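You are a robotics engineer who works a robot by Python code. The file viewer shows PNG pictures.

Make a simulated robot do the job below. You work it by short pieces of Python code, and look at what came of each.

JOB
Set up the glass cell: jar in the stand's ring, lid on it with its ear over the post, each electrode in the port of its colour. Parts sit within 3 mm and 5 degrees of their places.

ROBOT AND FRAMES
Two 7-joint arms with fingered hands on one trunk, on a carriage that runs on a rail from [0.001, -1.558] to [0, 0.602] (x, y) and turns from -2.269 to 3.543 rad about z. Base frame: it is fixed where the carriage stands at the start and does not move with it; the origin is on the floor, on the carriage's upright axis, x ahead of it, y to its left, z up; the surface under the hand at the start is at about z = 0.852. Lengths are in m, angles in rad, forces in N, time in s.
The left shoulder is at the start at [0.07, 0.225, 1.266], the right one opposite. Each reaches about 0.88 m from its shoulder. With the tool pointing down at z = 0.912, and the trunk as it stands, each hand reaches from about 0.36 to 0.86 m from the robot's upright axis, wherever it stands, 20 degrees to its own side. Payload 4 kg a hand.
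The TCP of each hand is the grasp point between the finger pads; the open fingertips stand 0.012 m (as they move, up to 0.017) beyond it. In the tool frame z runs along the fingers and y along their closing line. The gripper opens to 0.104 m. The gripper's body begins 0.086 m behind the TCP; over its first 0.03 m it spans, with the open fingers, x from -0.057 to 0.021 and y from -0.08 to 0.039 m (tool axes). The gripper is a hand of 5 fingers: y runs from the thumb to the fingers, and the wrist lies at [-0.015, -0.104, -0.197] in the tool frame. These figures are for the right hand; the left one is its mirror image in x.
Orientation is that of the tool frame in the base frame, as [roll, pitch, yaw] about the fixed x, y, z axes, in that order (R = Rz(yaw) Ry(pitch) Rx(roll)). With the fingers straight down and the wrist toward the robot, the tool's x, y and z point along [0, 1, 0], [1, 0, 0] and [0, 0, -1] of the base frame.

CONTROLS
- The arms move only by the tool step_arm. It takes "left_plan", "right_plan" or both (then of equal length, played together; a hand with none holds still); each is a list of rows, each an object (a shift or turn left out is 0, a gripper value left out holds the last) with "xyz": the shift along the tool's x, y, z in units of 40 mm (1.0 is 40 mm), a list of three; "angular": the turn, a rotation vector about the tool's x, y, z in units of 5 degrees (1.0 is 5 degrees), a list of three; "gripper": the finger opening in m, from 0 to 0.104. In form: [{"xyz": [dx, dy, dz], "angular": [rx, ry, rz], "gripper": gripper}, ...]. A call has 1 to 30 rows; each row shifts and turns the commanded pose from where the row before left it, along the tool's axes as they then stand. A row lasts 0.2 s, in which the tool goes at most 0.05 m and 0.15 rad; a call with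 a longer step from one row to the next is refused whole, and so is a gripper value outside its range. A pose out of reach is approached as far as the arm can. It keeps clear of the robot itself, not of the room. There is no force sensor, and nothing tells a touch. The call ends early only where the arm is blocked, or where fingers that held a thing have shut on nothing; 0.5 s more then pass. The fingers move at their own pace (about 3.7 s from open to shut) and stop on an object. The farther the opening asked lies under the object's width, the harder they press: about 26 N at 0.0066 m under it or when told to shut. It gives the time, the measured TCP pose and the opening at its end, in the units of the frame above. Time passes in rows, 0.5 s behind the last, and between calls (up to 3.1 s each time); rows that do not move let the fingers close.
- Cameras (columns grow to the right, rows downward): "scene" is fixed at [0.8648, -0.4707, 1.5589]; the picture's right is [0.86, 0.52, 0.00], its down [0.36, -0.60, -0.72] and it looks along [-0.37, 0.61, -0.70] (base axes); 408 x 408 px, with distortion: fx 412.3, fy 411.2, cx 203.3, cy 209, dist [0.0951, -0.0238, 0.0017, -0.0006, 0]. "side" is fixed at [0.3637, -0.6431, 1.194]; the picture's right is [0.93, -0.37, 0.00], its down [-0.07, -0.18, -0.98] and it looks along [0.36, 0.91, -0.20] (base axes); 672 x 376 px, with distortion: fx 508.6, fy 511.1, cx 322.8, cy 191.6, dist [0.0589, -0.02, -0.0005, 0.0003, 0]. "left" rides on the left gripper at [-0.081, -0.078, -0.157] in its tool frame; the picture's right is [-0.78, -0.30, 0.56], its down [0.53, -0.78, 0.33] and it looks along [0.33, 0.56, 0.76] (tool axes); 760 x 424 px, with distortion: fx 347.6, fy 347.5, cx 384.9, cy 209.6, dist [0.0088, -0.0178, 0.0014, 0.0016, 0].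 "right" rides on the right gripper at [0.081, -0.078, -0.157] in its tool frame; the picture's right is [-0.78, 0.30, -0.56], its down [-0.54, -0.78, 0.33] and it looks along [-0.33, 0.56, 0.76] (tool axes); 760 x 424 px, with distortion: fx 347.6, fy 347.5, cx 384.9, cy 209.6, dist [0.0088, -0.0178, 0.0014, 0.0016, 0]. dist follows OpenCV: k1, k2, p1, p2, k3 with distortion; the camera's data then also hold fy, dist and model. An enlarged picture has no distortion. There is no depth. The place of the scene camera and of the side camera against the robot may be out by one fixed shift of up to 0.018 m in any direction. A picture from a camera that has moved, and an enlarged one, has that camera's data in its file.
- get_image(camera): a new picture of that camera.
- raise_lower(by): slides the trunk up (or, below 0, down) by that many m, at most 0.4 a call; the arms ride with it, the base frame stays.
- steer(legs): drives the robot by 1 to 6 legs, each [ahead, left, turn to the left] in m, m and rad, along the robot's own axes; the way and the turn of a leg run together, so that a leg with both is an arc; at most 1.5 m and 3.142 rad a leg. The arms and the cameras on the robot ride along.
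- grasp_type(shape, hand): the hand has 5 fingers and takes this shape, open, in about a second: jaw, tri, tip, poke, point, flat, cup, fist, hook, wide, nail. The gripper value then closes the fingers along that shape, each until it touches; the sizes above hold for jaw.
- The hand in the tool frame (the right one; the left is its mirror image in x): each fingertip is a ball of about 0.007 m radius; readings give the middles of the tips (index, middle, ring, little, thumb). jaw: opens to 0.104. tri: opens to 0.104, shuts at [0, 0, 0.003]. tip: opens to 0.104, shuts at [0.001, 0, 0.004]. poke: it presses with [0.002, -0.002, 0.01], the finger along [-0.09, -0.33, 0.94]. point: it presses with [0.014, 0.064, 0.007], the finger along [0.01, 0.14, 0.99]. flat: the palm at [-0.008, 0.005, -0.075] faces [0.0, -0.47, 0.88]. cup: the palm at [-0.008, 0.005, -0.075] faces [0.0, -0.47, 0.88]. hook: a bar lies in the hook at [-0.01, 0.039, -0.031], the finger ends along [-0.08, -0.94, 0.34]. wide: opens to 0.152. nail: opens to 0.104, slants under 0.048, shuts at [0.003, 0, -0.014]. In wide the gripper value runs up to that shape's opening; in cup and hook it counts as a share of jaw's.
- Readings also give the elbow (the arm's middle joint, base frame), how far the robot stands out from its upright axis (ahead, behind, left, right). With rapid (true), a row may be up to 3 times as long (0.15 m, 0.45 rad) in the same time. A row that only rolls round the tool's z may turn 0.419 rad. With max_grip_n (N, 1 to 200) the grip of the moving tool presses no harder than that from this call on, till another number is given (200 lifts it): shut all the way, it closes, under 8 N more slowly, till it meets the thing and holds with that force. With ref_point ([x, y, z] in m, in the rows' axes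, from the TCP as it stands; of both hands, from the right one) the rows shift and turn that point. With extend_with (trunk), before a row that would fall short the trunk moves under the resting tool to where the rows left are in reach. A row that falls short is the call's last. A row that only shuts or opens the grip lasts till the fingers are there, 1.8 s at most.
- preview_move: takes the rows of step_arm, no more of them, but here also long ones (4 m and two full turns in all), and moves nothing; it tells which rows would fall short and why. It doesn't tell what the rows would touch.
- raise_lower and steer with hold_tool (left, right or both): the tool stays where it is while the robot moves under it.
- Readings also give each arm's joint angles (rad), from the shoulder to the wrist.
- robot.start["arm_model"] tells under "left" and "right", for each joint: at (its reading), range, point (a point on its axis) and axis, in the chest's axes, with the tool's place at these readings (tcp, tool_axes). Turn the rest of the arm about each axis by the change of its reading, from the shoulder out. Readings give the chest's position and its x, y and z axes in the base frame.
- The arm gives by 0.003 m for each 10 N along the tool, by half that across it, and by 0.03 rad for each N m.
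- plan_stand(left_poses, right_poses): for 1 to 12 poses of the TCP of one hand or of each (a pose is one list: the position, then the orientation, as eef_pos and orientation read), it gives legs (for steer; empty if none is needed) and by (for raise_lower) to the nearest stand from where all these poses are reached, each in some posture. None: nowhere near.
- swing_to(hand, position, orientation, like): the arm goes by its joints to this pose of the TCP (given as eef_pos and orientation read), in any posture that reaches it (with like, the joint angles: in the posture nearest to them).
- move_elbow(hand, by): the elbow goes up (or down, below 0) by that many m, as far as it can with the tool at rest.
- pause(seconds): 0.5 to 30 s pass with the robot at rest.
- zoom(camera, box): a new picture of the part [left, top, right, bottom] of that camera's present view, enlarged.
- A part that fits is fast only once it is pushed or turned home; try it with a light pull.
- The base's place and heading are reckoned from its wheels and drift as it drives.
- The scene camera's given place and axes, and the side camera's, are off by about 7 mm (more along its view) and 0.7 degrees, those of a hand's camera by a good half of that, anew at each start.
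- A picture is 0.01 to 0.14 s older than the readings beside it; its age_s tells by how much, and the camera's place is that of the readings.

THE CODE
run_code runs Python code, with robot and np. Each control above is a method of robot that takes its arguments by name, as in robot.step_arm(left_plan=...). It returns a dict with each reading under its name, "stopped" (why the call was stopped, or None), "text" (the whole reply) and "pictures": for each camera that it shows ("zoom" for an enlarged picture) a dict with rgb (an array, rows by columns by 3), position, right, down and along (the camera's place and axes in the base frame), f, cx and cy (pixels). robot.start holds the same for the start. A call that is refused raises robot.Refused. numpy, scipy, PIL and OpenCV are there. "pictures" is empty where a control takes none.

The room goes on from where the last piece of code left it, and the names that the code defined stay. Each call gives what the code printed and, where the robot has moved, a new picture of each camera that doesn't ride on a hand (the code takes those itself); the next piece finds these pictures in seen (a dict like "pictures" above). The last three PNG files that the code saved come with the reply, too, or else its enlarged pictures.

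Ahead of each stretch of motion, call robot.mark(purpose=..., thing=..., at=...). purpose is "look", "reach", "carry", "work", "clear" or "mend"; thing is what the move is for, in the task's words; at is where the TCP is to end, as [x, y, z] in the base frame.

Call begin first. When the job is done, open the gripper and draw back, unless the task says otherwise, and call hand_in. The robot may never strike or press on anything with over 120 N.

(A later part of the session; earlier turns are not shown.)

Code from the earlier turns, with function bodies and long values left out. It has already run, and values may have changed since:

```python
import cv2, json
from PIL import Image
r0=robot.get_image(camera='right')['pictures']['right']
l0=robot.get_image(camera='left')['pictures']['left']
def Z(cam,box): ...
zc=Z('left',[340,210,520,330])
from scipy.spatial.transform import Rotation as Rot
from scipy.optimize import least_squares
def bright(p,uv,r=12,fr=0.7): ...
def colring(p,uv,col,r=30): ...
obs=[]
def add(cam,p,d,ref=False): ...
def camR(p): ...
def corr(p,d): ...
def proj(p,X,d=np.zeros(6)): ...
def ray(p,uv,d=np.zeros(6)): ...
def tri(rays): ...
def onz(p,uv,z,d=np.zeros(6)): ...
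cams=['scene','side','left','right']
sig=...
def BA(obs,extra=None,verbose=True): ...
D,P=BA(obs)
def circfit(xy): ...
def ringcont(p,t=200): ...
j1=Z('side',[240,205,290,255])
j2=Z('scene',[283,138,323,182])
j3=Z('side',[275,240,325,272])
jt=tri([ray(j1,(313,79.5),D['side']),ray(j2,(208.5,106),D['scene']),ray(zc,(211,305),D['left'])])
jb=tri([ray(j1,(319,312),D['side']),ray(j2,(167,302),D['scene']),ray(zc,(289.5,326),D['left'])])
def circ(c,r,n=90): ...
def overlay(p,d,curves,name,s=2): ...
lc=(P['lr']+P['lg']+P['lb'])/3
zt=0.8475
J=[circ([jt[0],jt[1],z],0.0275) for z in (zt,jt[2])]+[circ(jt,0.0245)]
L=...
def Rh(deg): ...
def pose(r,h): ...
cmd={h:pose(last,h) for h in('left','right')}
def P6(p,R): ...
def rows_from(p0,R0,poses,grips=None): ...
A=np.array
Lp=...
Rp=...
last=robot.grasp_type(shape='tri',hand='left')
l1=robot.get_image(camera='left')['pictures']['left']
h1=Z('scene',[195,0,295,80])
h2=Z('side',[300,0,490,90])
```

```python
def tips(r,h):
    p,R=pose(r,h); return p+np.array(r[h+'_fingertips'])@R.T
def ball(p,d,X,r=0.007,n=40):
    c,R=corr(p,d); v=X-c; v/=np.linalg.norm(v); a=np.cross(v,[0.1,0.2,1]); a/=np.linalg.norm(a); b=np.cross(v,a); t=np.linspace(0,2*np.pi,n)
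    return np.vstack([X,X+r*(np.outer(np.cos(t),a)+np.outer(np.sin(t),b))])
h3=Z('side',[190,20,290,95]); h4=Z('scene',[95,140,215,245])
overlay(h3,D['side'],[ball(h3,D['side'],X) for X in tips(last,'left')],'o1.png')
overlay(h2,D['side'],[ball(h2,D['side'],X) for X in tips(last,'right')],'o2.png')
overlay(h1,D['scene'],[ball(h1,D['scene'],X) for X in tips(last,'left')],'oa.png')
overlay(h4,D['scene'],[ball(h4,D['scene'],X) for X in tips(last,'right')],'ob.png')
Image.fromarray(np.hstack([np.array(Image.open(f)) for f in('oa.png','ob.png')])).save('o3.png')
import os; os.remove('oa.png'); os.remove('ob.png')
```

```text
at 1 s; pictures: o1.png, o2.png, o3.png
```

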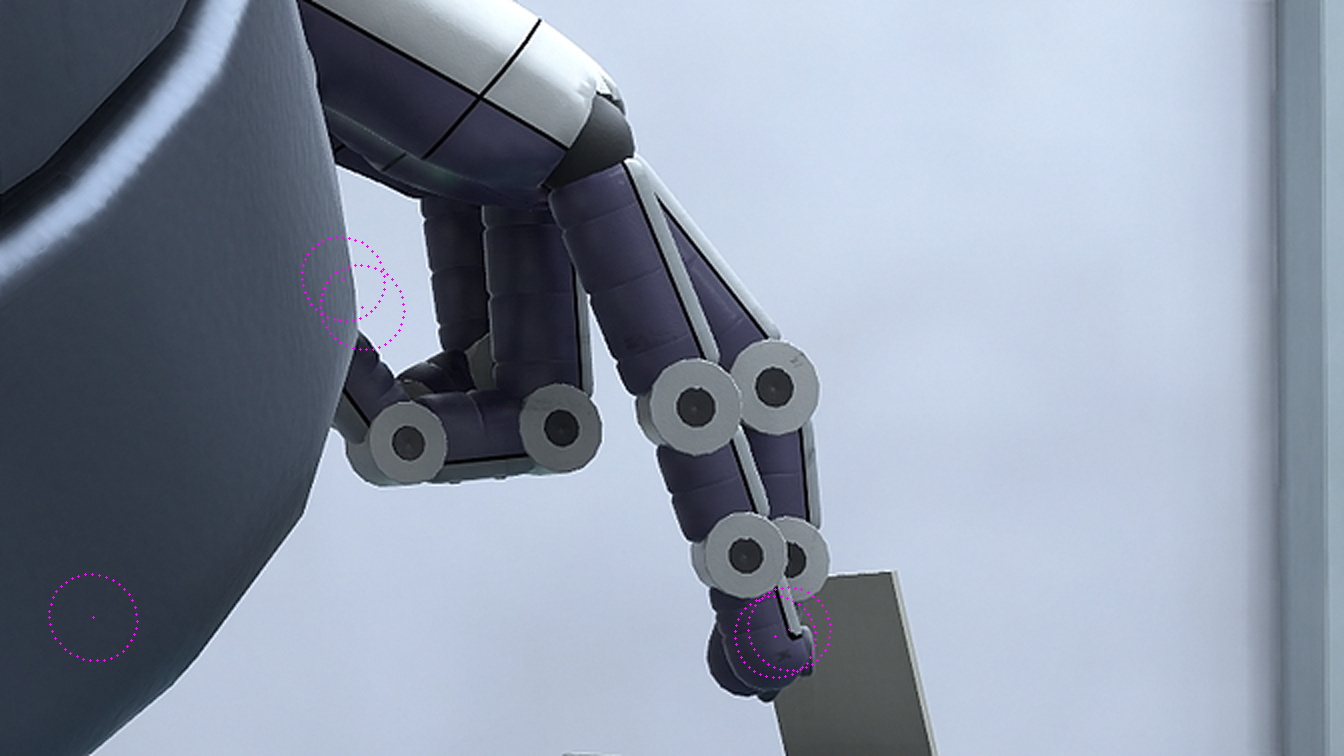

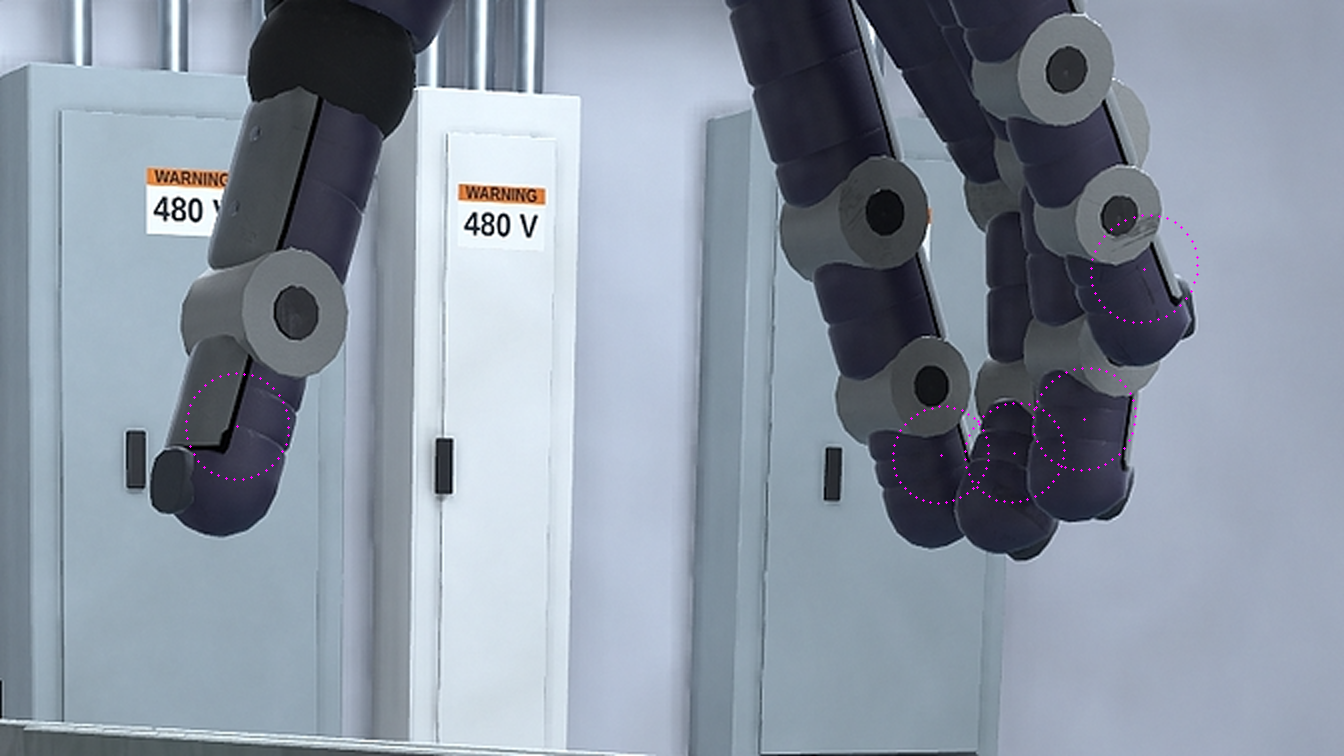

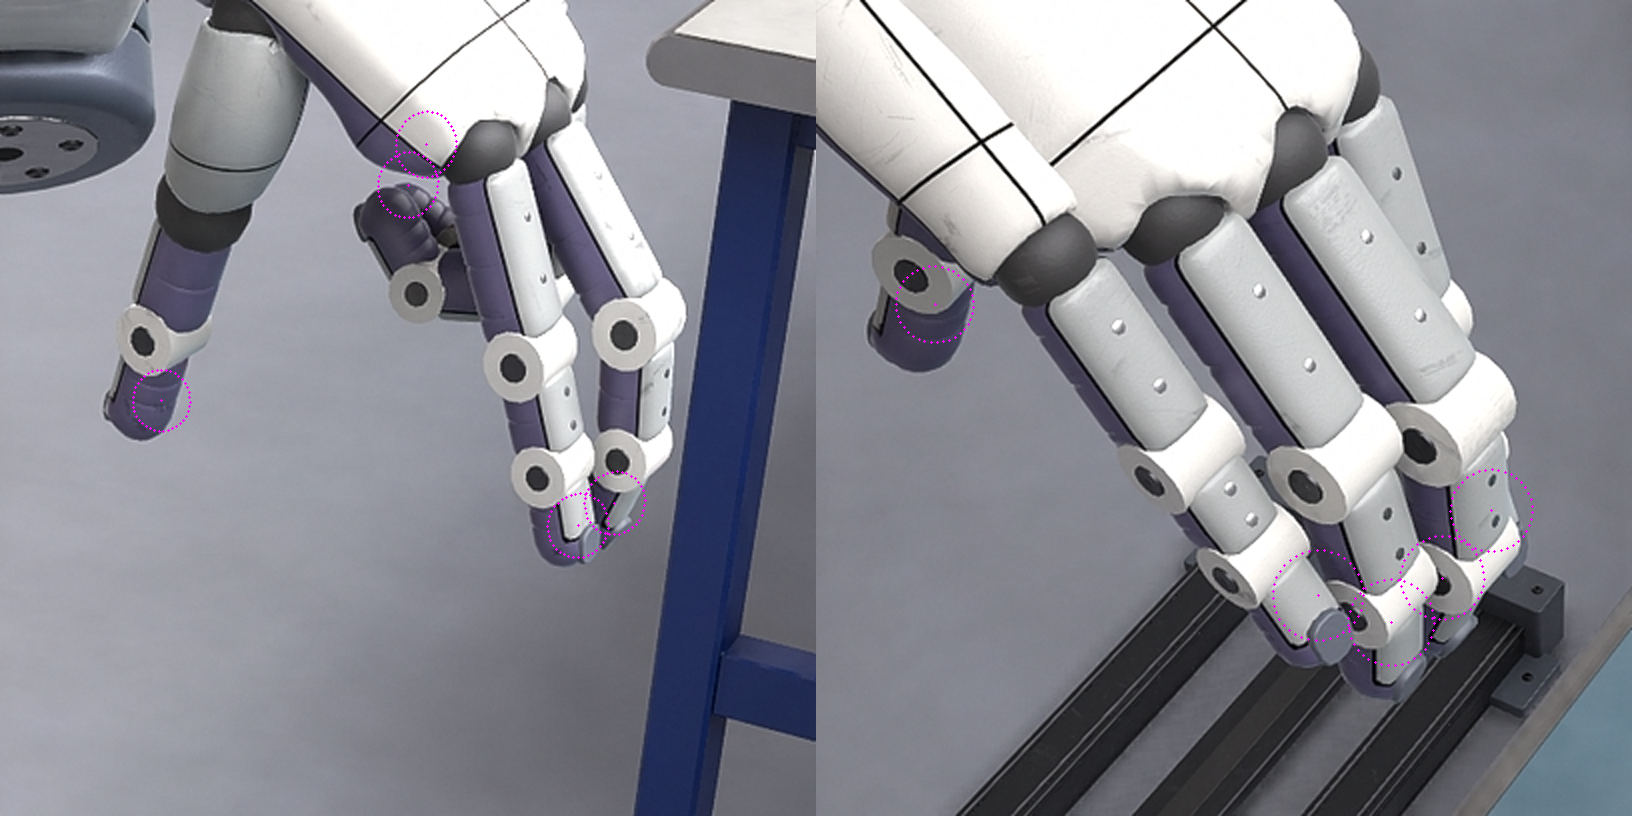

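```python
f1=Z('left',[325,160,425,230]); f2=Z('left',[390,360,490,424]); f3=Z('right',[370,160,470,235]); f4=Z('right',[295,355,395,424])
def ov(p,d,curves,s=1):
    im=cv2.resize(p['rgb'],None,fx=s,fy=s,interpolation=cv2.INTER_CUBIC).copy()
    for c in curves:
        uv=(proj(p,np.atleast_2d(c),d)+0.5)*s-0.5
        for u in uv:
            if np.all(np.abs(u)<1e4): cv2.circle(im,(int(round(u[0])),int(round(u[1]))),1,(255,0,255),-1)
    return im
ims=[ov(p,D[h],[ball(p,D[h],X) for X in tips(last,h)]) for p,h in((f1,'left'),(f2,'left'),(f3,'right'),(f4,'right'))]
Image.fromarray(np.vstack([np.hstack(ims[:2]),np.hstack(ims[2:])])).save('o1.png')
for p,h in((f1,'left'),(f3,'right')):
    q,R=pose(last,h); print((p['position']-q)@R,'\n',R.T@camR(p))
```

```text
[-0.0805 -0.079  -0.1583] 
 [[-0.7761  0.5339  0.3354]
 [-0.2956 -0.7781  0.5543]
 [ 0.5569  0.3311  0.7616]]
[ 0.08   -0.0775 -0.1553] 
 [[-0.776  -0.5357 -0.333 ]
 [ 0.2972 -0.7762  0.5559]
 [-0.5562  0.3325  0.7617]]
at 1 s; pictures: o1.png
```

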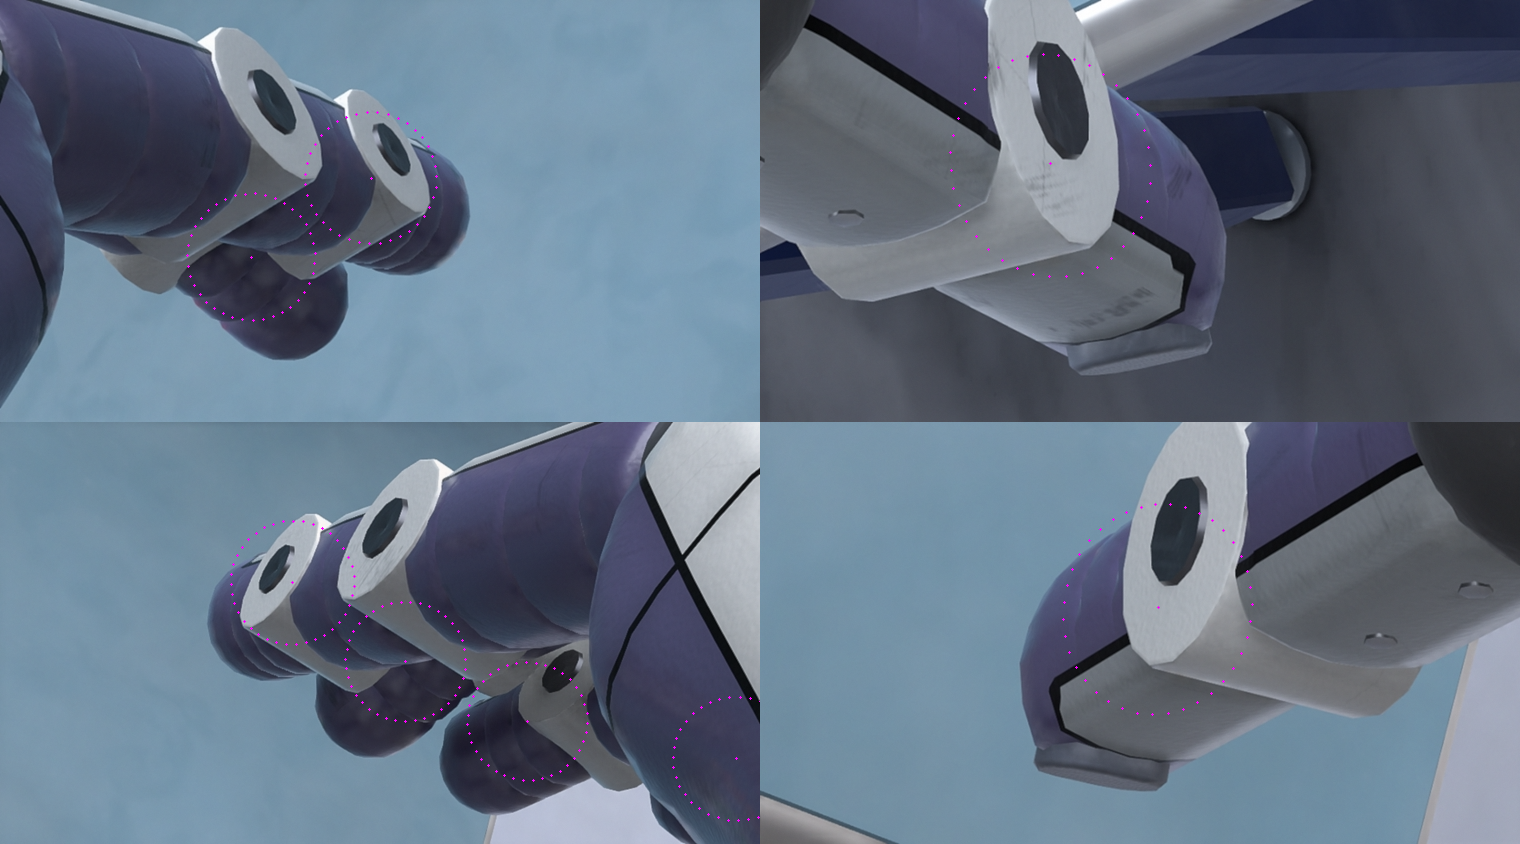

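```python
TL,TR=tips(last,'left'),tips(last,'right')
known=[]  # cam,p,X,uv,sigma_m
for cam,p,X,uv in [('side',h2,TR[4],(113,241)),('side',h2,TR[0],(466.5,249.5)),('side',h2,TR[1],(503,251.5)),('side',h2,TR[2],(539,235)),('side',h2,TR[3],(569,156.5)),
  ('side',h3,TL[0],(383.5,324)),('side',h3,TL[1],(374.5,327)),('scene',h1,TL[4],(70.5,205.5)),('scene',h1,TL[0],(281.5,268.5)),('scene',h1,TL[2],(194,107.5)),
  ('scene',h4,TR[4],(49.5,166.5)),('scene',h4,TR[3],(247,311)),('scene',h4,TR[2],(283.5,328.5)),
  ('left',f1,TL[0],(407,211)),('left',f1,TL[1],(286,298)),('left',f2,TL[4],(366,245)),('right',f3,TR[0],(270,195)),('right',f3,TR[1],(375,275)),('right',f3,TR[2],(498,333)),('right',f4,TR[4],(355,243))]:
    known.append((cam,p,X,np.array(uv,float),0.0015))
def kres(D,P):
    r=[]
    for cam,p,X,uv,s in known:
        dep=(X-p['position'])@p['along']; r+=list((proj(p,X,D[cam])-uv)*dep/p['f']/s)
    return r
sig['left']=sig['right']=[.004,.004,.006,.007,.007,.007]
D,P=BA(obs,kres); print((np.array(kres(D,P))*1.5).reshape(-1,2).round(1).T)
```

```text
cost 20.148259037360212 112
scene [ 0.0028 -0.0058 -0.0043  0.      0.0129  0.0142] [0.0015 0.0014 0.0019 0.0021 0.0023 0.0023]
side [ 0.0067 -0.0087 -0.0054  0.0001  0.0027  0.0008] [0.0015 0.0014 0.0023 0.0018 0.002  0.0024]
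left [-0.0035 -0.0046 -0.0012  0.0055  0.0056 -0.0027] [0.001  0.0011 0.0012 0.0027 0.0029 0.0016]
right [ 0.0001 -0.005  -0.0046 -0.0054 -0.0009  0.002 ] [0.0009 0.001  0.001  0.0029 0.0026 0.0018]
FL [0.8057 0.1331 0.8687] [0.0013 0.0011 0.0014]
FR [0.8056 0.0079 0.8688] [0.0012 0.0009 0.0014]
NL [0.6805 0.1336 0.8686] [0.001  0.001  0.0014]
NR [0.6805 0.0081 0.8687] [0.001  0.0008 0.0014]
ear [0.6909 0.3434 0.8721] [0.0012 0.0015 0.0016]
hb [ 0.7328 -0.1685  0.893 ] [0.0011 0.0009 0.0014]
hg [ 0.7329 -0.2185  0.893 ] [0.0011 0.001  0.0014]
hr [ 0.733  -0.1187  0.8929] [0.001  0.0008 0.0013]
lb [0.6958 0.3093 0.8728] [0.0011 0.0014 0.0015]
lg [0.6862 0.285  0.8728] [0.0011 0.0013 0.0015]
lr [0.7121 0.2888 0.8728] [0.0012 0.0013 0.0015]
pb [ 0.733  -0.1681  0.9609] [0.0009 0.0008 0.0011]
pg [ 0.733  -0.218   0.9608] [0.0009 0.0009 0.0011]
post [0.7832 0.071  0.9758] [0.0009 0.0008 0.0011]
pr [ 0.7332 -0.1183  0.961 ] [0.0009 0.0007 0.0011]
rb [ 0.7329 -0.0907  0.8627] [0.0012 0.0009 0.0016]
[[ 0.1 -0.   0.1 -0.1  0.  -0.   0.6  0.6 -0.9  0.1  1.3 -1.  -1.   0.1  0.1 -1.1 -0.5  0.4  0.1  1. ]
 [-1.4 -0.4 -1.  -0.8  0.3  1.6  1.8  1.2  1.1 -3.2 -0.5  0.5 -1.1  1.1  0.1 -1.4  0.5  0.1  0.1 -1.2]]
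at 1 s; pictures: none, as the robot has not moved
```

```python
add('side',j1,dict(jt=(313,78),jb=(319,312))); add('scene',j2,dict(jt=(208.5,106),jb=(167,302))); add('left',zc,dict(jb=(289.5,326)))
obs[-5:]=[o+(1.5,) for o in obs[-5:]]
D,P=BA(obs,kres,False); print(P['jt'],P['jb'])
for hj in (35,45):
  for hl in (-60,-70):
    Lp=[(A([.649,.42,.99]),Rh(20)),(A([.649,.42,.92]),Rh(20)),(A([.649,.42,.98]),Rh(20)),(A([.733,.071,.98]),Rh(hj)),(A([.733,.071,.93]),Rh(hj)),(A([.733,.071,1.0]),Rh(hj)),(A([.698,.294,.95]),Rh(hl+98.5)),(A([.698,.294,.875]),Rh(hl+98.5)),(A([.698,.294,.95]),Rh(hl+98.5)),(A([.733,.071,1.01]),Rh(hl)),(A([.733,.071,.95]),Rh(hl))]
    print(hj,hl,robot.preview_move(left_plan=rows_from(*cmd['left'],Lp))['text'].split('\n')[0])
```

```text
[0.6501 0.4208 0.9288] [0.6498 0.4209 0.8577]
35 -60 every row is in reach
35 -70 every row is in reach
45 -60 every row is in reach
45 -70 every row is in reach
at 1 s; pictures: scene, side
```

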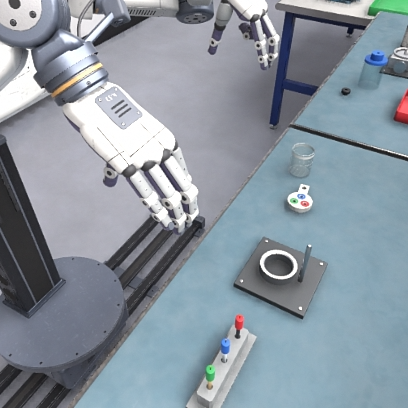

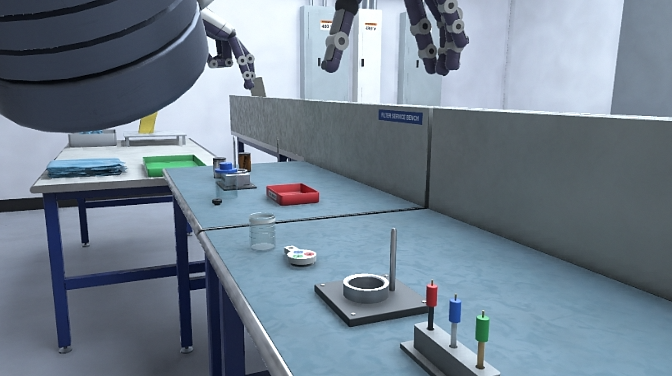

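```python
from math import comb
def path(p0,R0,p1,R1,via=(),n=None,v=0.03,w=0.09,rspan=(0,1)):
    C=np.array([p0,*via,p1],float); m=len(C)-1; t=np.linspace(0,1,400)
    B=sum(comb(m,k)*np.outer(t**k*(1-t)**(m-k),C[k]) for k in range(m+1))
    s=np.r_[0,np.cumsum(np.linalg.norm(np.diff(B,axis=0),axis=1))]; L=s[-1]
    rv=Rot.from_matrix(R0.T@R1).as_rotvec(); ang=np.linalg.norm(rv)
    if n is None: n=int(min(30,max(2,np.ceil(1.5*L/v),np.ceil(1.5*ang/w/(rspan[1]-rspan[0])))))
    out=[]
    for i in range(1,n+1):
        u=i/n; e=3*u*u-2*u**3
        q=np.array([np.interp(e*L,s,B[:,k]) for k in range(3)]) if L>1e-9 else np.array(p1,float)
        er=np.clip((e-rspan[0])/(rspan[1]-rspan[0]),0,1)
        out.append((q,R0@Rot.from_rotvec(rv*er).as_matrix()))
    return out
log=[]
def show(r,h):
    p,R=pose(r,h)
    print('t',r['time'],'stopped',r['stopped'],'| pos',p,'err mm',((p-cmd[h][0])*1e3).round(1),'rot err deg',np.degrees(Rot.from_matrix(R@cmd[h][1].T).as_rotvec()).round(2),'w',r[h+'_gripper_width'],'chest',r['chest position'])
    print('  tips',r[h+'_fingertips'],'q',r[h+'_joint angles'])
def play(h,poses,grips=None,**kw):
    global last
    rows=rows_from(*cmd[h],poses,grips)
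    last=robot.step_arm(**{h+'_plan':rows},**kw); cmd[h]=poses[-1]; log.append((h,cmd[h],last)); show(last,h)
    if last['stopped']: print(last['text'])
    return last
def go(h,p,R=None,g=None,via=(),n=None,v=0.03,rspan=(0,1),**kw):
    ps=path(*cmd[h],A(p,float),cmd[h][1] if R is None else R,via,n,v,rspan=rspan)
    return play(h,ps,[g]*len(ps),**kw)
def grip(h,g,n=1,**kw): return play(h,[cmd[h]]*n,[g]*n,**kw)
def pic(c,name=None):
    p=robot.get_image(camera=c)['pictures'][c]
    if name: Image.fromarray(p['rgb']).save(name)
    return p
robot.mark(purpose='reach',thing='jar',at=[0.650,0.421,0.923])
r=go('left',[.650,.421,.962],Rh(30),g=0.082,via=[[.650,.421,1.12]],v=0.04)
print(r['text'])
l2=pic('left','l2.png'); q,R=pose(last,'left'); print((l2['position']-q)@R,'\n',R.T@camR(l2))
```

```text
t 4.0 stopped None | pos [0.65   0.4217 0.9624] err mm [0.  0.7 0.4] rot err deg [-0.02  0.16 -0.14] w 0.0812 chest [-0.0009, 0.0004, 1.266]
  tips [[-0.0083, 0.0482, 0.0033], [0.0083, 0.0484, 0.0046], [0.0251, -0.0069, -0.055], [0.0359, -0.0076, -0.0621], [-0.0005, -0.0491, 0.0026]] q [0.897, 0.915, -0.86, 1.463, 0.649, -1.274, 0.96]
time: 4.0
left_eef_pos: [0.65, 0.4217, 0.9624]
left_orientation: [-3.139, -0.001, 2.092]
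left_gripper_width: 0.0812
left_shape: tri
left_fingertips: [[-0.0083, 0.0482, 0.0033], [0.0083, 0.0484, 0.0046], [0.0251, -0.0069, -0.055], [0.0359, -0.0076, -0.0621], [-0.0005, -0.0491, 0.0026]]
left_joint angles: [0.897, 0.915, -0.86, 1.463, 0.649, -1.274, 0.96]
left_elbow: [0.2488, 0.4848, 1.1406]
right_eef_pos: [0.6236, -0.1813, 1.2282]
right_orientation: [3.141, 0.001, 1.57]
right_gripper_width: 0.1037
right_shape: jaw
right_fingertips: [[0.0063, 0.0578, 0.0029], [-0.0113, 0.0588, 0.0035], [-0.0274, 0.0592, -0.0003], [-0.0431, 0.0567, -0.0191], [0.0002, -0.0588, 0.0014]]
right_joint angles: [1.459, 0.614, -0.915, 1.649, -2.162, 1.745, -2.365]
right_elbow: [0.3564, -0.4074, 1.2466]
left joints allow a turn about the tool's z of: [1.92, -1.745]
trunk travel left (down, up): [-0.761, 0.179]
robot x, y, heading: [0.0002, 0.0005, -0.001]
stands out: [0.713, 0.228, 0.822, 1.778]
chest position: [-0.0009, 0.0004, 1.266]
chest axes: [[1.0, 0.0, 0.0], [0.0, 1.0, 0.0], [0.0, 0.0, 1.0]]
[-0.0829 -0.0782 -0.1576] 
 [[-0.7747  0.5362  0.3353]
 [-0.2969 -0.7765  0.5558]
 [ 0.5583  0.331   0.7608]]
at 4 s; pictures: scene, side, l2.png
```

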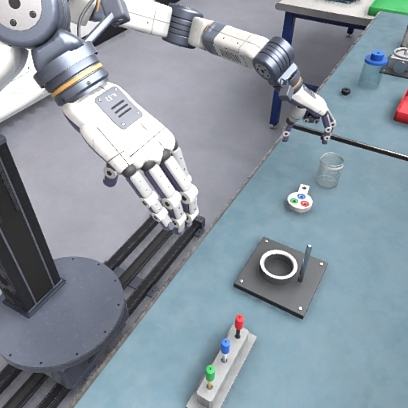

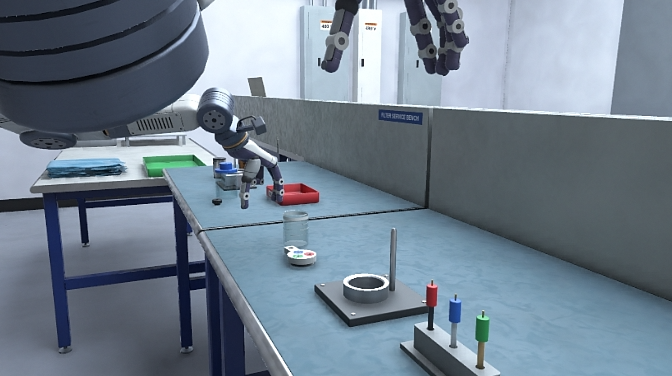

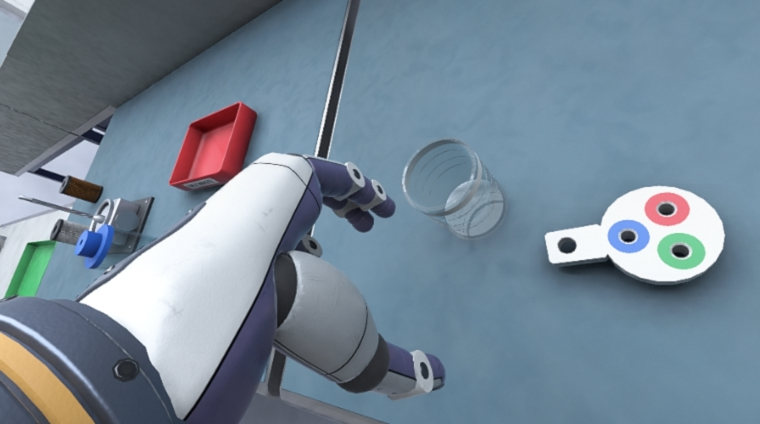

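```python
k1=Z('side',[271,205,321,255]); k2=Z('scene',[310,148,352,192]); k3=Z('left',[385,130,525,245])
k4=Z('left',[535,175,735,295])
Image.fromarray(k1['rgb']).save('o1.png');Image.fromarray(k2['rgb']).save('o2.png');Image.fromarray(np.vstack([k3['rgb'],k4['rgb']])).save('o3.png')
for k in 'rgb':
    uv=proj(k4,P['l'+k],D['left']); c,ax=colring(k4,uv,k,90); print(k,uv,c,onz(k4,c,P['l'+k][2],D['left'])-P['l'+k])
```

```text
r [505.9043 138.4435] [487.0975 120.1377] [0.0035 0.0021 0.    ]
g [558.1328 288.1884] [537.6992 266.4393] [0.0036 0.0021 0.    ]
b [368.0999 234.875 ] [351.5481 215.2709] [0.0036 0.0021 0.    ]
at 4 s; pictures: o1.png, o2.png, o3.png
```

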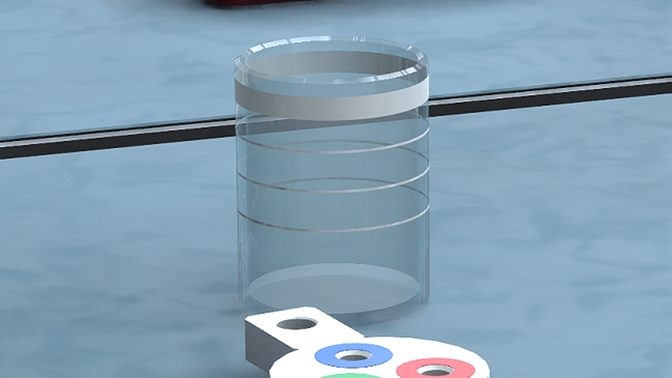

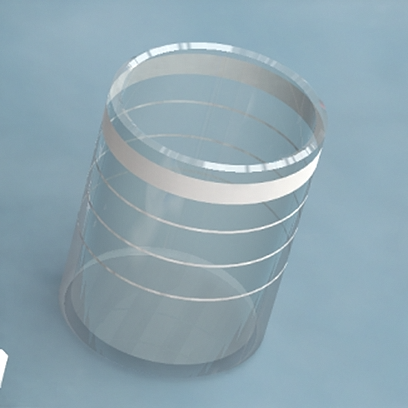

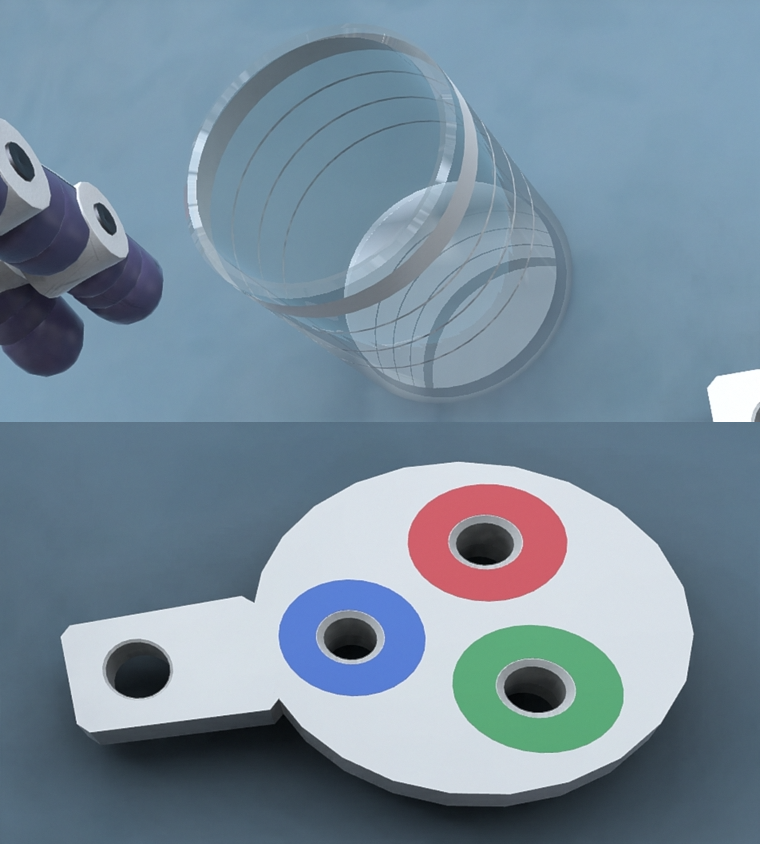

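```python
def orth(M): u,_,vt=np.linalg.svd(M); return u@vt
ML=orth(A([[-0.7757,0.5352,0.3343],[-0.2966,-0.7769,0.5554],[0.557,0.3316,0.7614]]))
MR=np.diag([-1,1,1])@ML@np.diag([-1,1,1])
mount={'left':(A([-.081,-.078,-.157]),ML),'right':(A([.081,-.078,-.157]),MR)}
stops={}
def newstop(name,h,r,p=None):
    q,R=pose(r,h)
    if p is not None:
        Rc=orth(camR(p))@mount[h][1].T
        R=Rot.from_rotvec(0.35*Rot.from_matrix(Rc@R.T).as_rotvec()).as_matrix()@R
        qc=p['position']-R@mount[h][0]; q=0.75*q+0.25*qc
    stops[name]=(h,q,R)
newstop('L0','left',robot.start,l0); newstop('R0','right',robot.start,r0); newstop('L1','left',last,l2)
O=[]  # (view, pic, name, uv, sigma_px) view= 'scene'/'side'/stop name
for o in obs: O.append(({'left':'L0','right':'R0'}.get(o[0],o[0]),o[1],o[2],o[3],o[4] if len(o)>4 else 0.7))
K=[]  # (view,pic,stop,toolpoint,uv,sig)
for cam,p,X,uv,s in known:
    st='L0' if X[1]>0.05 else 'R0'; q,R=pose(robot.start,stops[st][0])
    K.append(({'left':'L0','right':'R0'}.get(cam,cam),p,st,(X-q)@R,uv,s))
E={}
def tcp(st,E_=None):
    E_=E if E_ is None else E_; h,q,R=stops[st]; e=E_.get(st,np.zeros(6)); return q+e[:3],Rot.from_rotvec(e[3:]).as_matrix()@R
def V(view,p,D_=None,E_=None):
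    D_=D if D_ is None else D_
    if view in('scene','side'): c,R=corr(p,D_[view])
    else:
        h=stops[view][0]; q,Rt=tcp(view,E_); R=Rt@mount[h][1]; d=D_[h]; c=q+Rt@mount[h][0]+R@d[:3]; R=R@Rot.from_rotvec(d[3:]).as_matrix()
    o=dict(p); o.update(position=c,right=R[:,0],down=R[:,1],along=R[:,2]); return o
flat=[['NL','FL','NR','FR'],['hr','hb','hg'],['lr','lg','lb']]
def BA2(show=()):
    global D,P,E
    names=sorted({o[2] for o in O}); sts=list(stops); ns=len(sts)
    X0=np.array([P[n] if n in P else tri([ray(V(o[0],o[1]),o[3]) for o in O if o[2]==n]) for n in names])
    def un(x): return {c:x[6*i:6*i+6] for i,c in enumerate(cams)},{s:x[24+6*i:30+6*i] for i,s in enumerate(sts)},{n:x[24+6*ns+3*i:27+6*ns+3*i] for i,n in enumerate(names)}
    def res(x):
        D_,E_,P_=un(x); r=[]; cache={}
        def VV(v,p):
            if id(p) not in cache: cache[id(p)]=V(v,p,D_,E_)
            return cache[id(p)]
        def pr(w,X):
            if 'dist' in w: return proj(w,X)
            d=X-w['position']; z=d@w['along']; return A([w['f']*(d@w['right'])/z+w['cx'],w['f']*(d@w['down'])/z+w['cy']])
        for v,p,n,uv,s in O: r+=list((pr(VV(v,p),P_[n])-uv)/s)
        for v,p,st,x_,uv,s in K:
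            q,R=tcp(st,E_); X=q+R@x_; w=VV(v,p); r+=list((pr(w,X)-uv)*((X-w['position'])@w['along'])/p['f']/s)
        for c in cams: r+=list(D_[c]/sig[c])
        for s in sts: r+=list(E_[s]/A([.0006]*3+[.0015]*3))
        for g in flat:
            zz=np.array([P_[n][2] for n in g]); r+=list((zz-zz.mean())/0.0002)
        return np.array(r)
    x0=np.r_[np.concatenate([D[c] for c in cams]),np.concatenate([E.get(s,np.zeros(6)) for s in sts]),X0.ravel()]
    s=least_squares(res,x0,x_scale=0.01); D,E,P=un(s.x); SD,SE,SP=un(np.sqrt(np.diag(np.linalg.inv(s.jac.T@s.jac))))
    print('cost',round(s.cost,1),len(s.fun)-len(s.x))
    for c in cams: print(c,D[c])
    for t in sts: print(t,(E[t]*1e3).round(1))
    for n in show: print(n,P[n],SP[n])
    for v,p,n,uv,sg in O:
        e=proj(V(v,p),P[n])-uv
        if np.abs(e).max()>2.2*sg: print('big',v,n,e.round(1))
def addO(v,p,d,s=1.0):
    for k,uv in d.items(): O.append((v,p,k,A(uv,float),s))
addO('L1',k4,dict(lr=(486,119.5),lg=(536,266),lb=(350.5,215),ear=(138,247)),1.2)
addO('L1',k3,dict(jt2=(324,166),jb2=(450,286)),3); addO('side',k1,dict(jt2=(330.5,61),jb2=(334,288)),1.5); addO('scene',k2,dict(jt2=(217,107),jb2=(158,306)),1.5)
BA2(['jt2','jb2','lr','lg','lb','ear','post','NL','pg'])
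```

```text
cost 32.5 130
scene [ 0.0012 -0.005  -0.006   0.0003  0.0162  0.0126]
side [ 0.0052 -0.0071 -0.0078  0.0011  0.0048  0.0015]
left [-0.0043 -0.0036 -0.0035  0.0032  0.0018 -0.0015]
right [ 0.0002 -0.0043 -0.0032 -0.0036 -0.0027  0.0044]
L0 [ 0.4  0.2  0.2  0.2 -0.6 -0.6]
R0 [-0.   0.  -0.4  0.1  0.2 -0.2]
L1 [-0.4 -0.2  0.1 -0.6  0.2  0.6]
jt2 [0.7288 0.4185 0.9272] [0.0009 0.0012 0.0013]
jb2 [0.7284 0.4183 0.8564] [0.001  0.0013 0.0015]
lr [0.7138 0.2921 0.8707] [0.0008 0.0009 0.0012]
lg [0.6878 0.2882 0.8707] [0.0008 0.0008 0.0012]
lb [0.6974 0.3127 0.8707] [0.0008 0.0009 0.0012]
ear [0.6925 0.3471 0.87  ] [0.0008 0.0009 0.0013]
post [0.7847 0.0724 0.9743] [0.0008 0.0008 0.0011]
NL [0.6818 0.1358 0.8664] [0.0008 0.0008 0.0012]
pg [ 0.7339 -0.2179  0.9586] [0.001  0.001  0.0011]
big L1 jb2 [2.1 6.8]
at 4 s; pictures: none, as the robot has not moved
```

```python
jx,jy=0.7286,0.4184
t=robot.preview_move(left_plan=rows_from(*cmd['left'],[(A([jx,jy,.95]),Rh(30)),(A([jx,jy,.915]),Rh(30))]))['text'].split('\n')[0]; print(t)
if t.startswith('every'):
    robot.mark(purpose='reach',thing='jar',at=[jx,jy,0.915])
    go('left',[jx,jy,.948],via=[[jx,jy,.965]])
    k2b=Z('scene',[310,148,352,192]); k1b=Z('side',[271,205,321,255])
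    dd=np.abs(k1b['rgb'][150:].astype(float)-k1['rgb'][150:]).mean(2); print('diff',(dd>25).mean())
    if (dd>25).mean()<0.004: go('left',[jx,jy,.915],v=0.015)
    l3=pic('left','l3.png'); Image.fromarray(Z('side',[256,190,336,255])['rgb']).save('o1.png'); Image.fromarray(Z('scene',[300,130,365,195])['rgb']).save('o2.png')
```

```text
every row is in reach
t 5.6 stopped None | pos [0.7285 0.4188 0.9483] err mm [-0.1  0.4  0.3] rot err deg [-0.02  0.16 -0.14] w 0.0812 chest [-0.0012, 0.0006, 1.266]
  tips [[-0.0083, 0.0482, 0.0033], [0.0083, 0.0484, 0.0046], [0.0251, -0.0069, -0.055], [0.0359, -0.0076, -0.0621], [-0.0005, -0.0491, 0.0026]] q [1.04, 0.674, -0.88, 1.03, 0.604, -1.157, 0.799]
diff 0.05551639515455305
at 6 s; pictures: scene, side, l3.png, o1.png, o2.png
```

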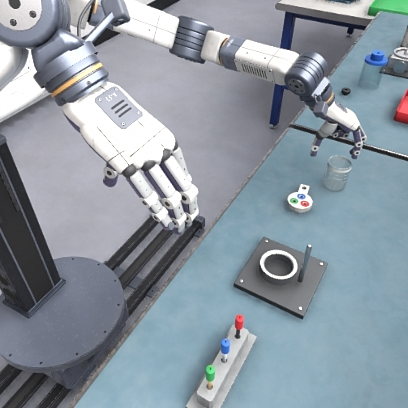

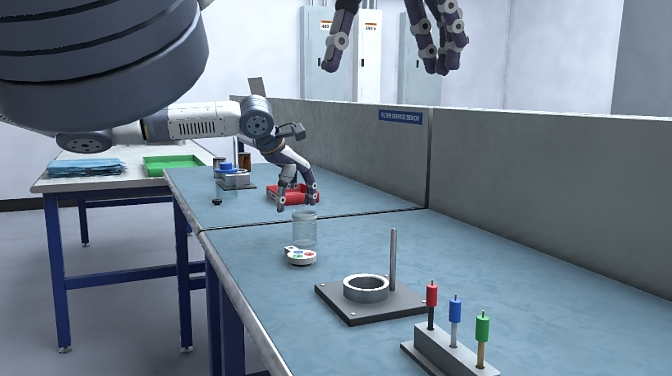

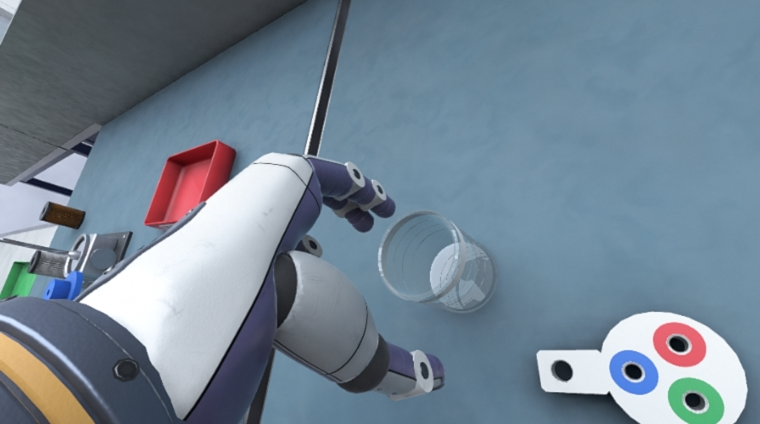

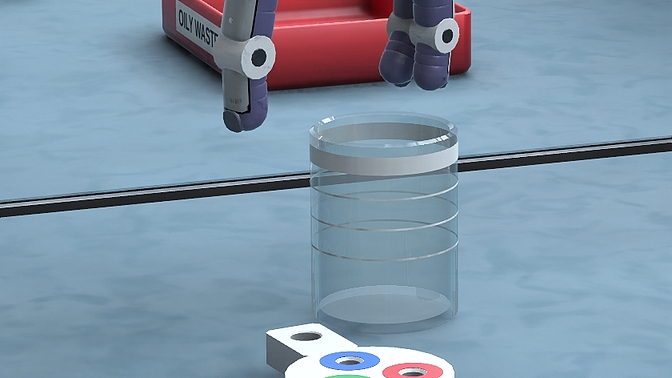

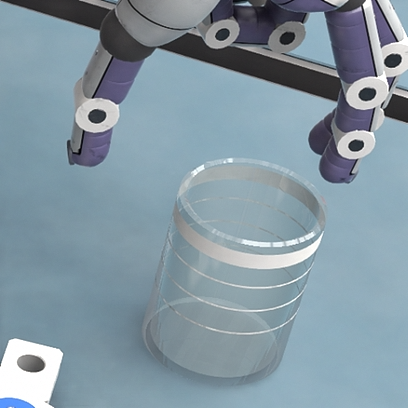

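```python
a=Z('side',[280,205,330,255]); last=robot.pause(seconds=1.0); print(last['time'])
m1=Z('side',[280,205,330,255]); dd=np.abs(a['rgb'].astype(float)-m1['rgb']).mean(2); print('diff',(dd>25).mean())
m2=Z('scene',[317,151,359,195]); m3=Z('left',[365,200,515,320]); m4=Z('left',[530,305,750,424])
Image.fromarray(m1['rgb']).save('o1.png');Image.fromarray(m2['rgb']).save('o2.png');Image.fromarray(np.vstack([m3['rgb'],m4['rgb']])).save('o3.png')
```

```text
6.6
diff 0.0023423721340388006
at 7 s; pictures: scene, side, o1.png, o2.png, o3.png
```

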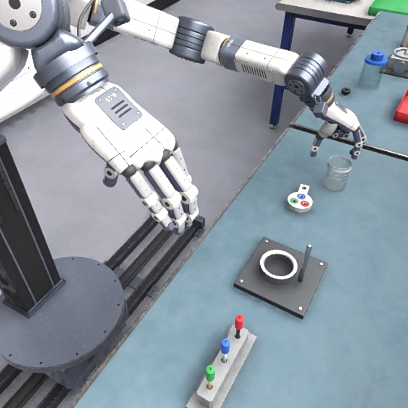

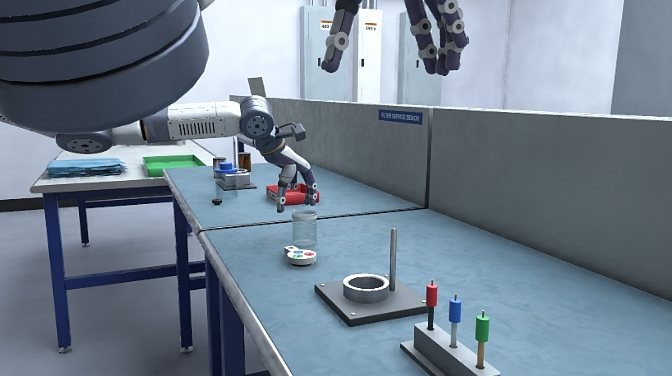

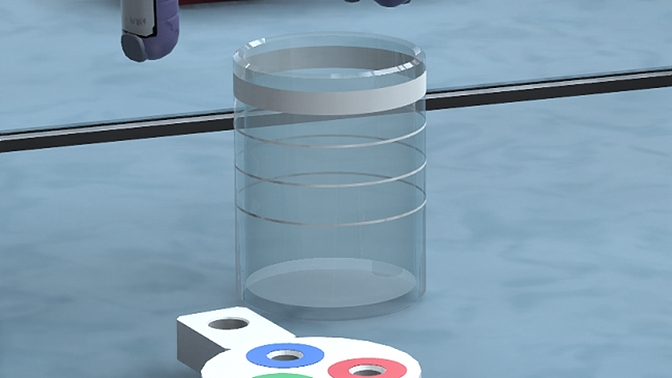

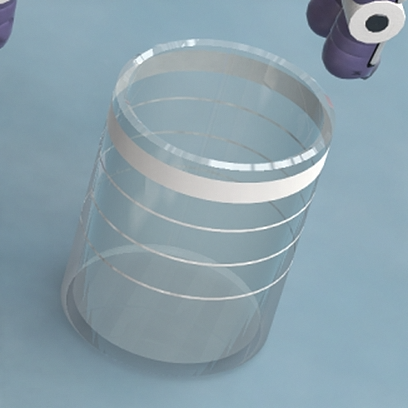

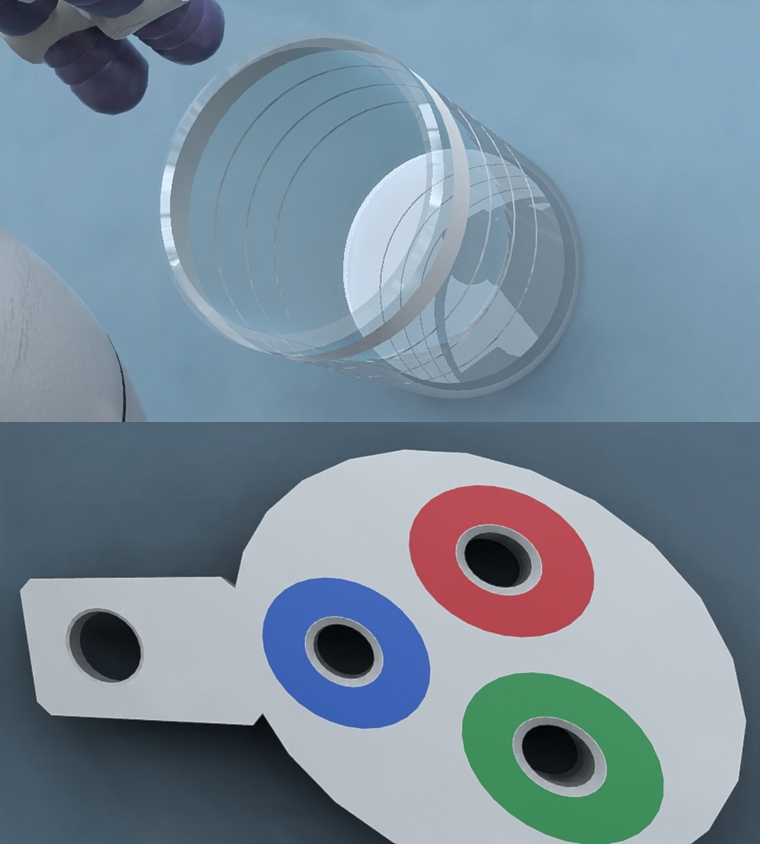

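```python
newstop('L2','left',last,m3)
addO('L2',m4,dict(lr=(498.5,137.5),lg=(559.5,334.5),lb=(344,229.5),ear=(105,223.5)),1.2)
addO('L2',m3,dict(jt3=(305,194),jb3=(453,265)),3); addO('side',m1,dict(jt3=(329,57),jb3=(331,282)),1.5); addO('scene',m2,dict(jt3=(223.5,105),jb3=(161,304)),1.5)
BA2(['jt3','jb3','lr','lg','lb','ear','post','NL','pg'])
jx,jy=((P['jt3']+P['jb3'])/2)[:2]
print(robot.preview_move(left_plan=rows_from(*cmd['left'],[(A([jx,jy,.945]),Rh(30)),(A([jx,jy,.915]),Rh(30))]))['text'].split('\n')[0])
Image.fromarray(ov(V('L2',m3),np.zeros(6),[circ([jx,jy,.927],.029),circ([jx,jy,.856],.0262)])).save('o1.png')
```

```text
cost 38.5 144
scene [ 0.001  -0.0049 -0.0057  0.0004  0.0164  0.0121]
side [ 0.0056 -0.0072 -0.0076  0.0008  0.0042  0.0016]
left [-0.0046 -0.004  -0.0038  0.0021  0.002  -0.0009]
right [ 0.0003 -0.0042 -0.0032 -0.0033 -0.0032  0.0042]
L0 [ 0.4  0.2  0.1  0.2 -0.9 -0.1]
R0 [ 0.  -0.  -0.4  0.2  0.2 -0.1]
L1 [-0.6  0.2  0.  -0.4  0.3  0.8]
L2 [ 0.1 -0.4  0.2 -0.3  0.2 -0.6]
jt3 [0.7486 0.4179 0.9265] [0.0008 0.0012 0.0012]
jb3 [0.7483 0.4179 0.8557] [0.0009 0.0012 0.0013]
lr [0.7138 0.2924 0.8705] [0.0007 0.0008 0.0011]
lg [0.6876 0.2885 0.8705] [0.0007 0.0008 0.0011]
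lb [0.6973 0.3131 0.8705] [0.0007 0.0008 0.0011]
ear [0.6924 0.3477 0.8697] [0.0007 0.0008 0.0012]
post [0.7847 0.0726 0.9742] [0.0007 0.0008 0.001 ]
NL [0.6817 0.136  0.8662] [0.0008 0.0008 0.0011]
pg [ 0.734  -0.2177  0.9586] [0.001  0.0009 0.0011]
big L1 jb2 [2.3 7. ]
every row is in reach
at 7 s; pictures: scene, side, o1.png
```

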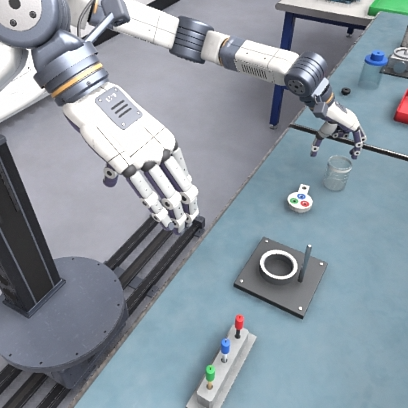

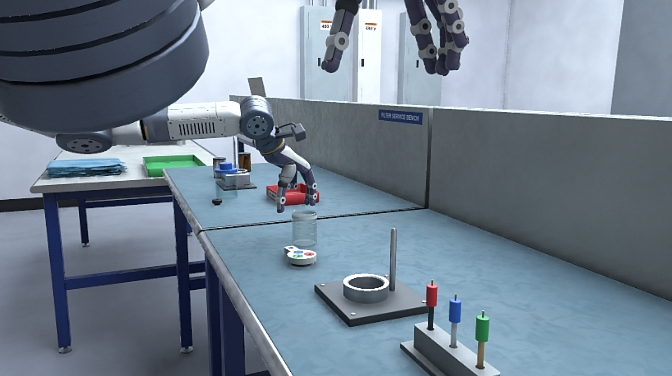

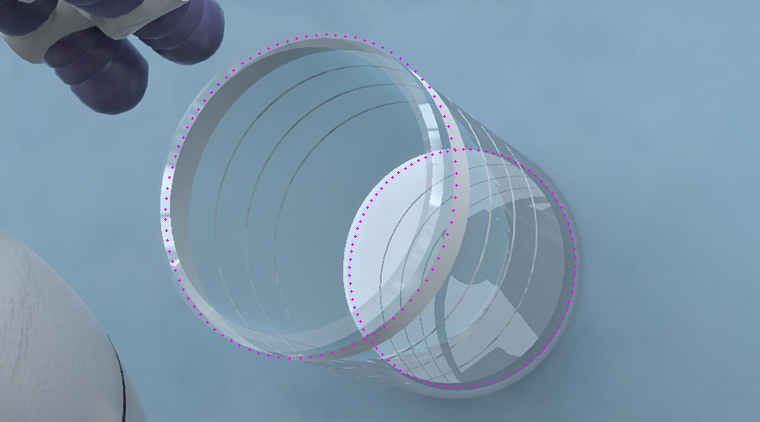

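```python
jx,jy=0.7484,0.4181
robot.mark(purpose='reach',thing='jar',at=[jx,jy,0.914])
go('left',[jx,jy,.914],via=[[jx,jy,.95],[jx,jy,.945]],v=0.012)
grip('left',0.0,n=2,max_grip_n=12)
l4=pic('left','l4.png'); Image.fromarray(Z('side',[265,190,345,255])['rgb']).save('o1.png'); Image.fromarray(Z('scene',[305,135,370,200])['rgb']).save('o2.png')
```

```text
t 8.4 stopped None | pos [0.7471 0.4197 0.9136] err mm [-1.3  1.6 -0.4] rot err deg [-0.02  0.16 -0.14] w 0.0812 chest [-0.0009, 0.0004, 1.266]
  tips [[-0.0083, 0.0482, 0.0033], [0.0083, 0.0484, 0.0046], [0.0251, -0.0069, -0.055], [0.0359, -0.0076, -0.0621], [-0.0005, -0.0491, 0.0026]] q [1.051, 0.581, -0.885, 0.836, 0.581, -1.042, 0.754]
t 10.5 stopped None | pos [0.7472 0.4198 0.9138] err mm [-1.2  1.7 -0.2] rot err deg [-0.02  0.16 -0.14] w 0.0504 chest [-0.0009, 0.0004, 1.266]
  tips [[-0.0086, 0.0331, 0.0039], [0.0088, 0.0337, 0.0039], [0.0252, -0.0089, -0.0618], [0.0364, -0.008, -0.0685], [0.0, -0.0331, 0.0028]] q [1.051, 0.581, -0.885, 0.836, 0.581, -1.042, 0.754]
at 11 s; pictures: scene, side, l4.png, o1.png, o2.png
```

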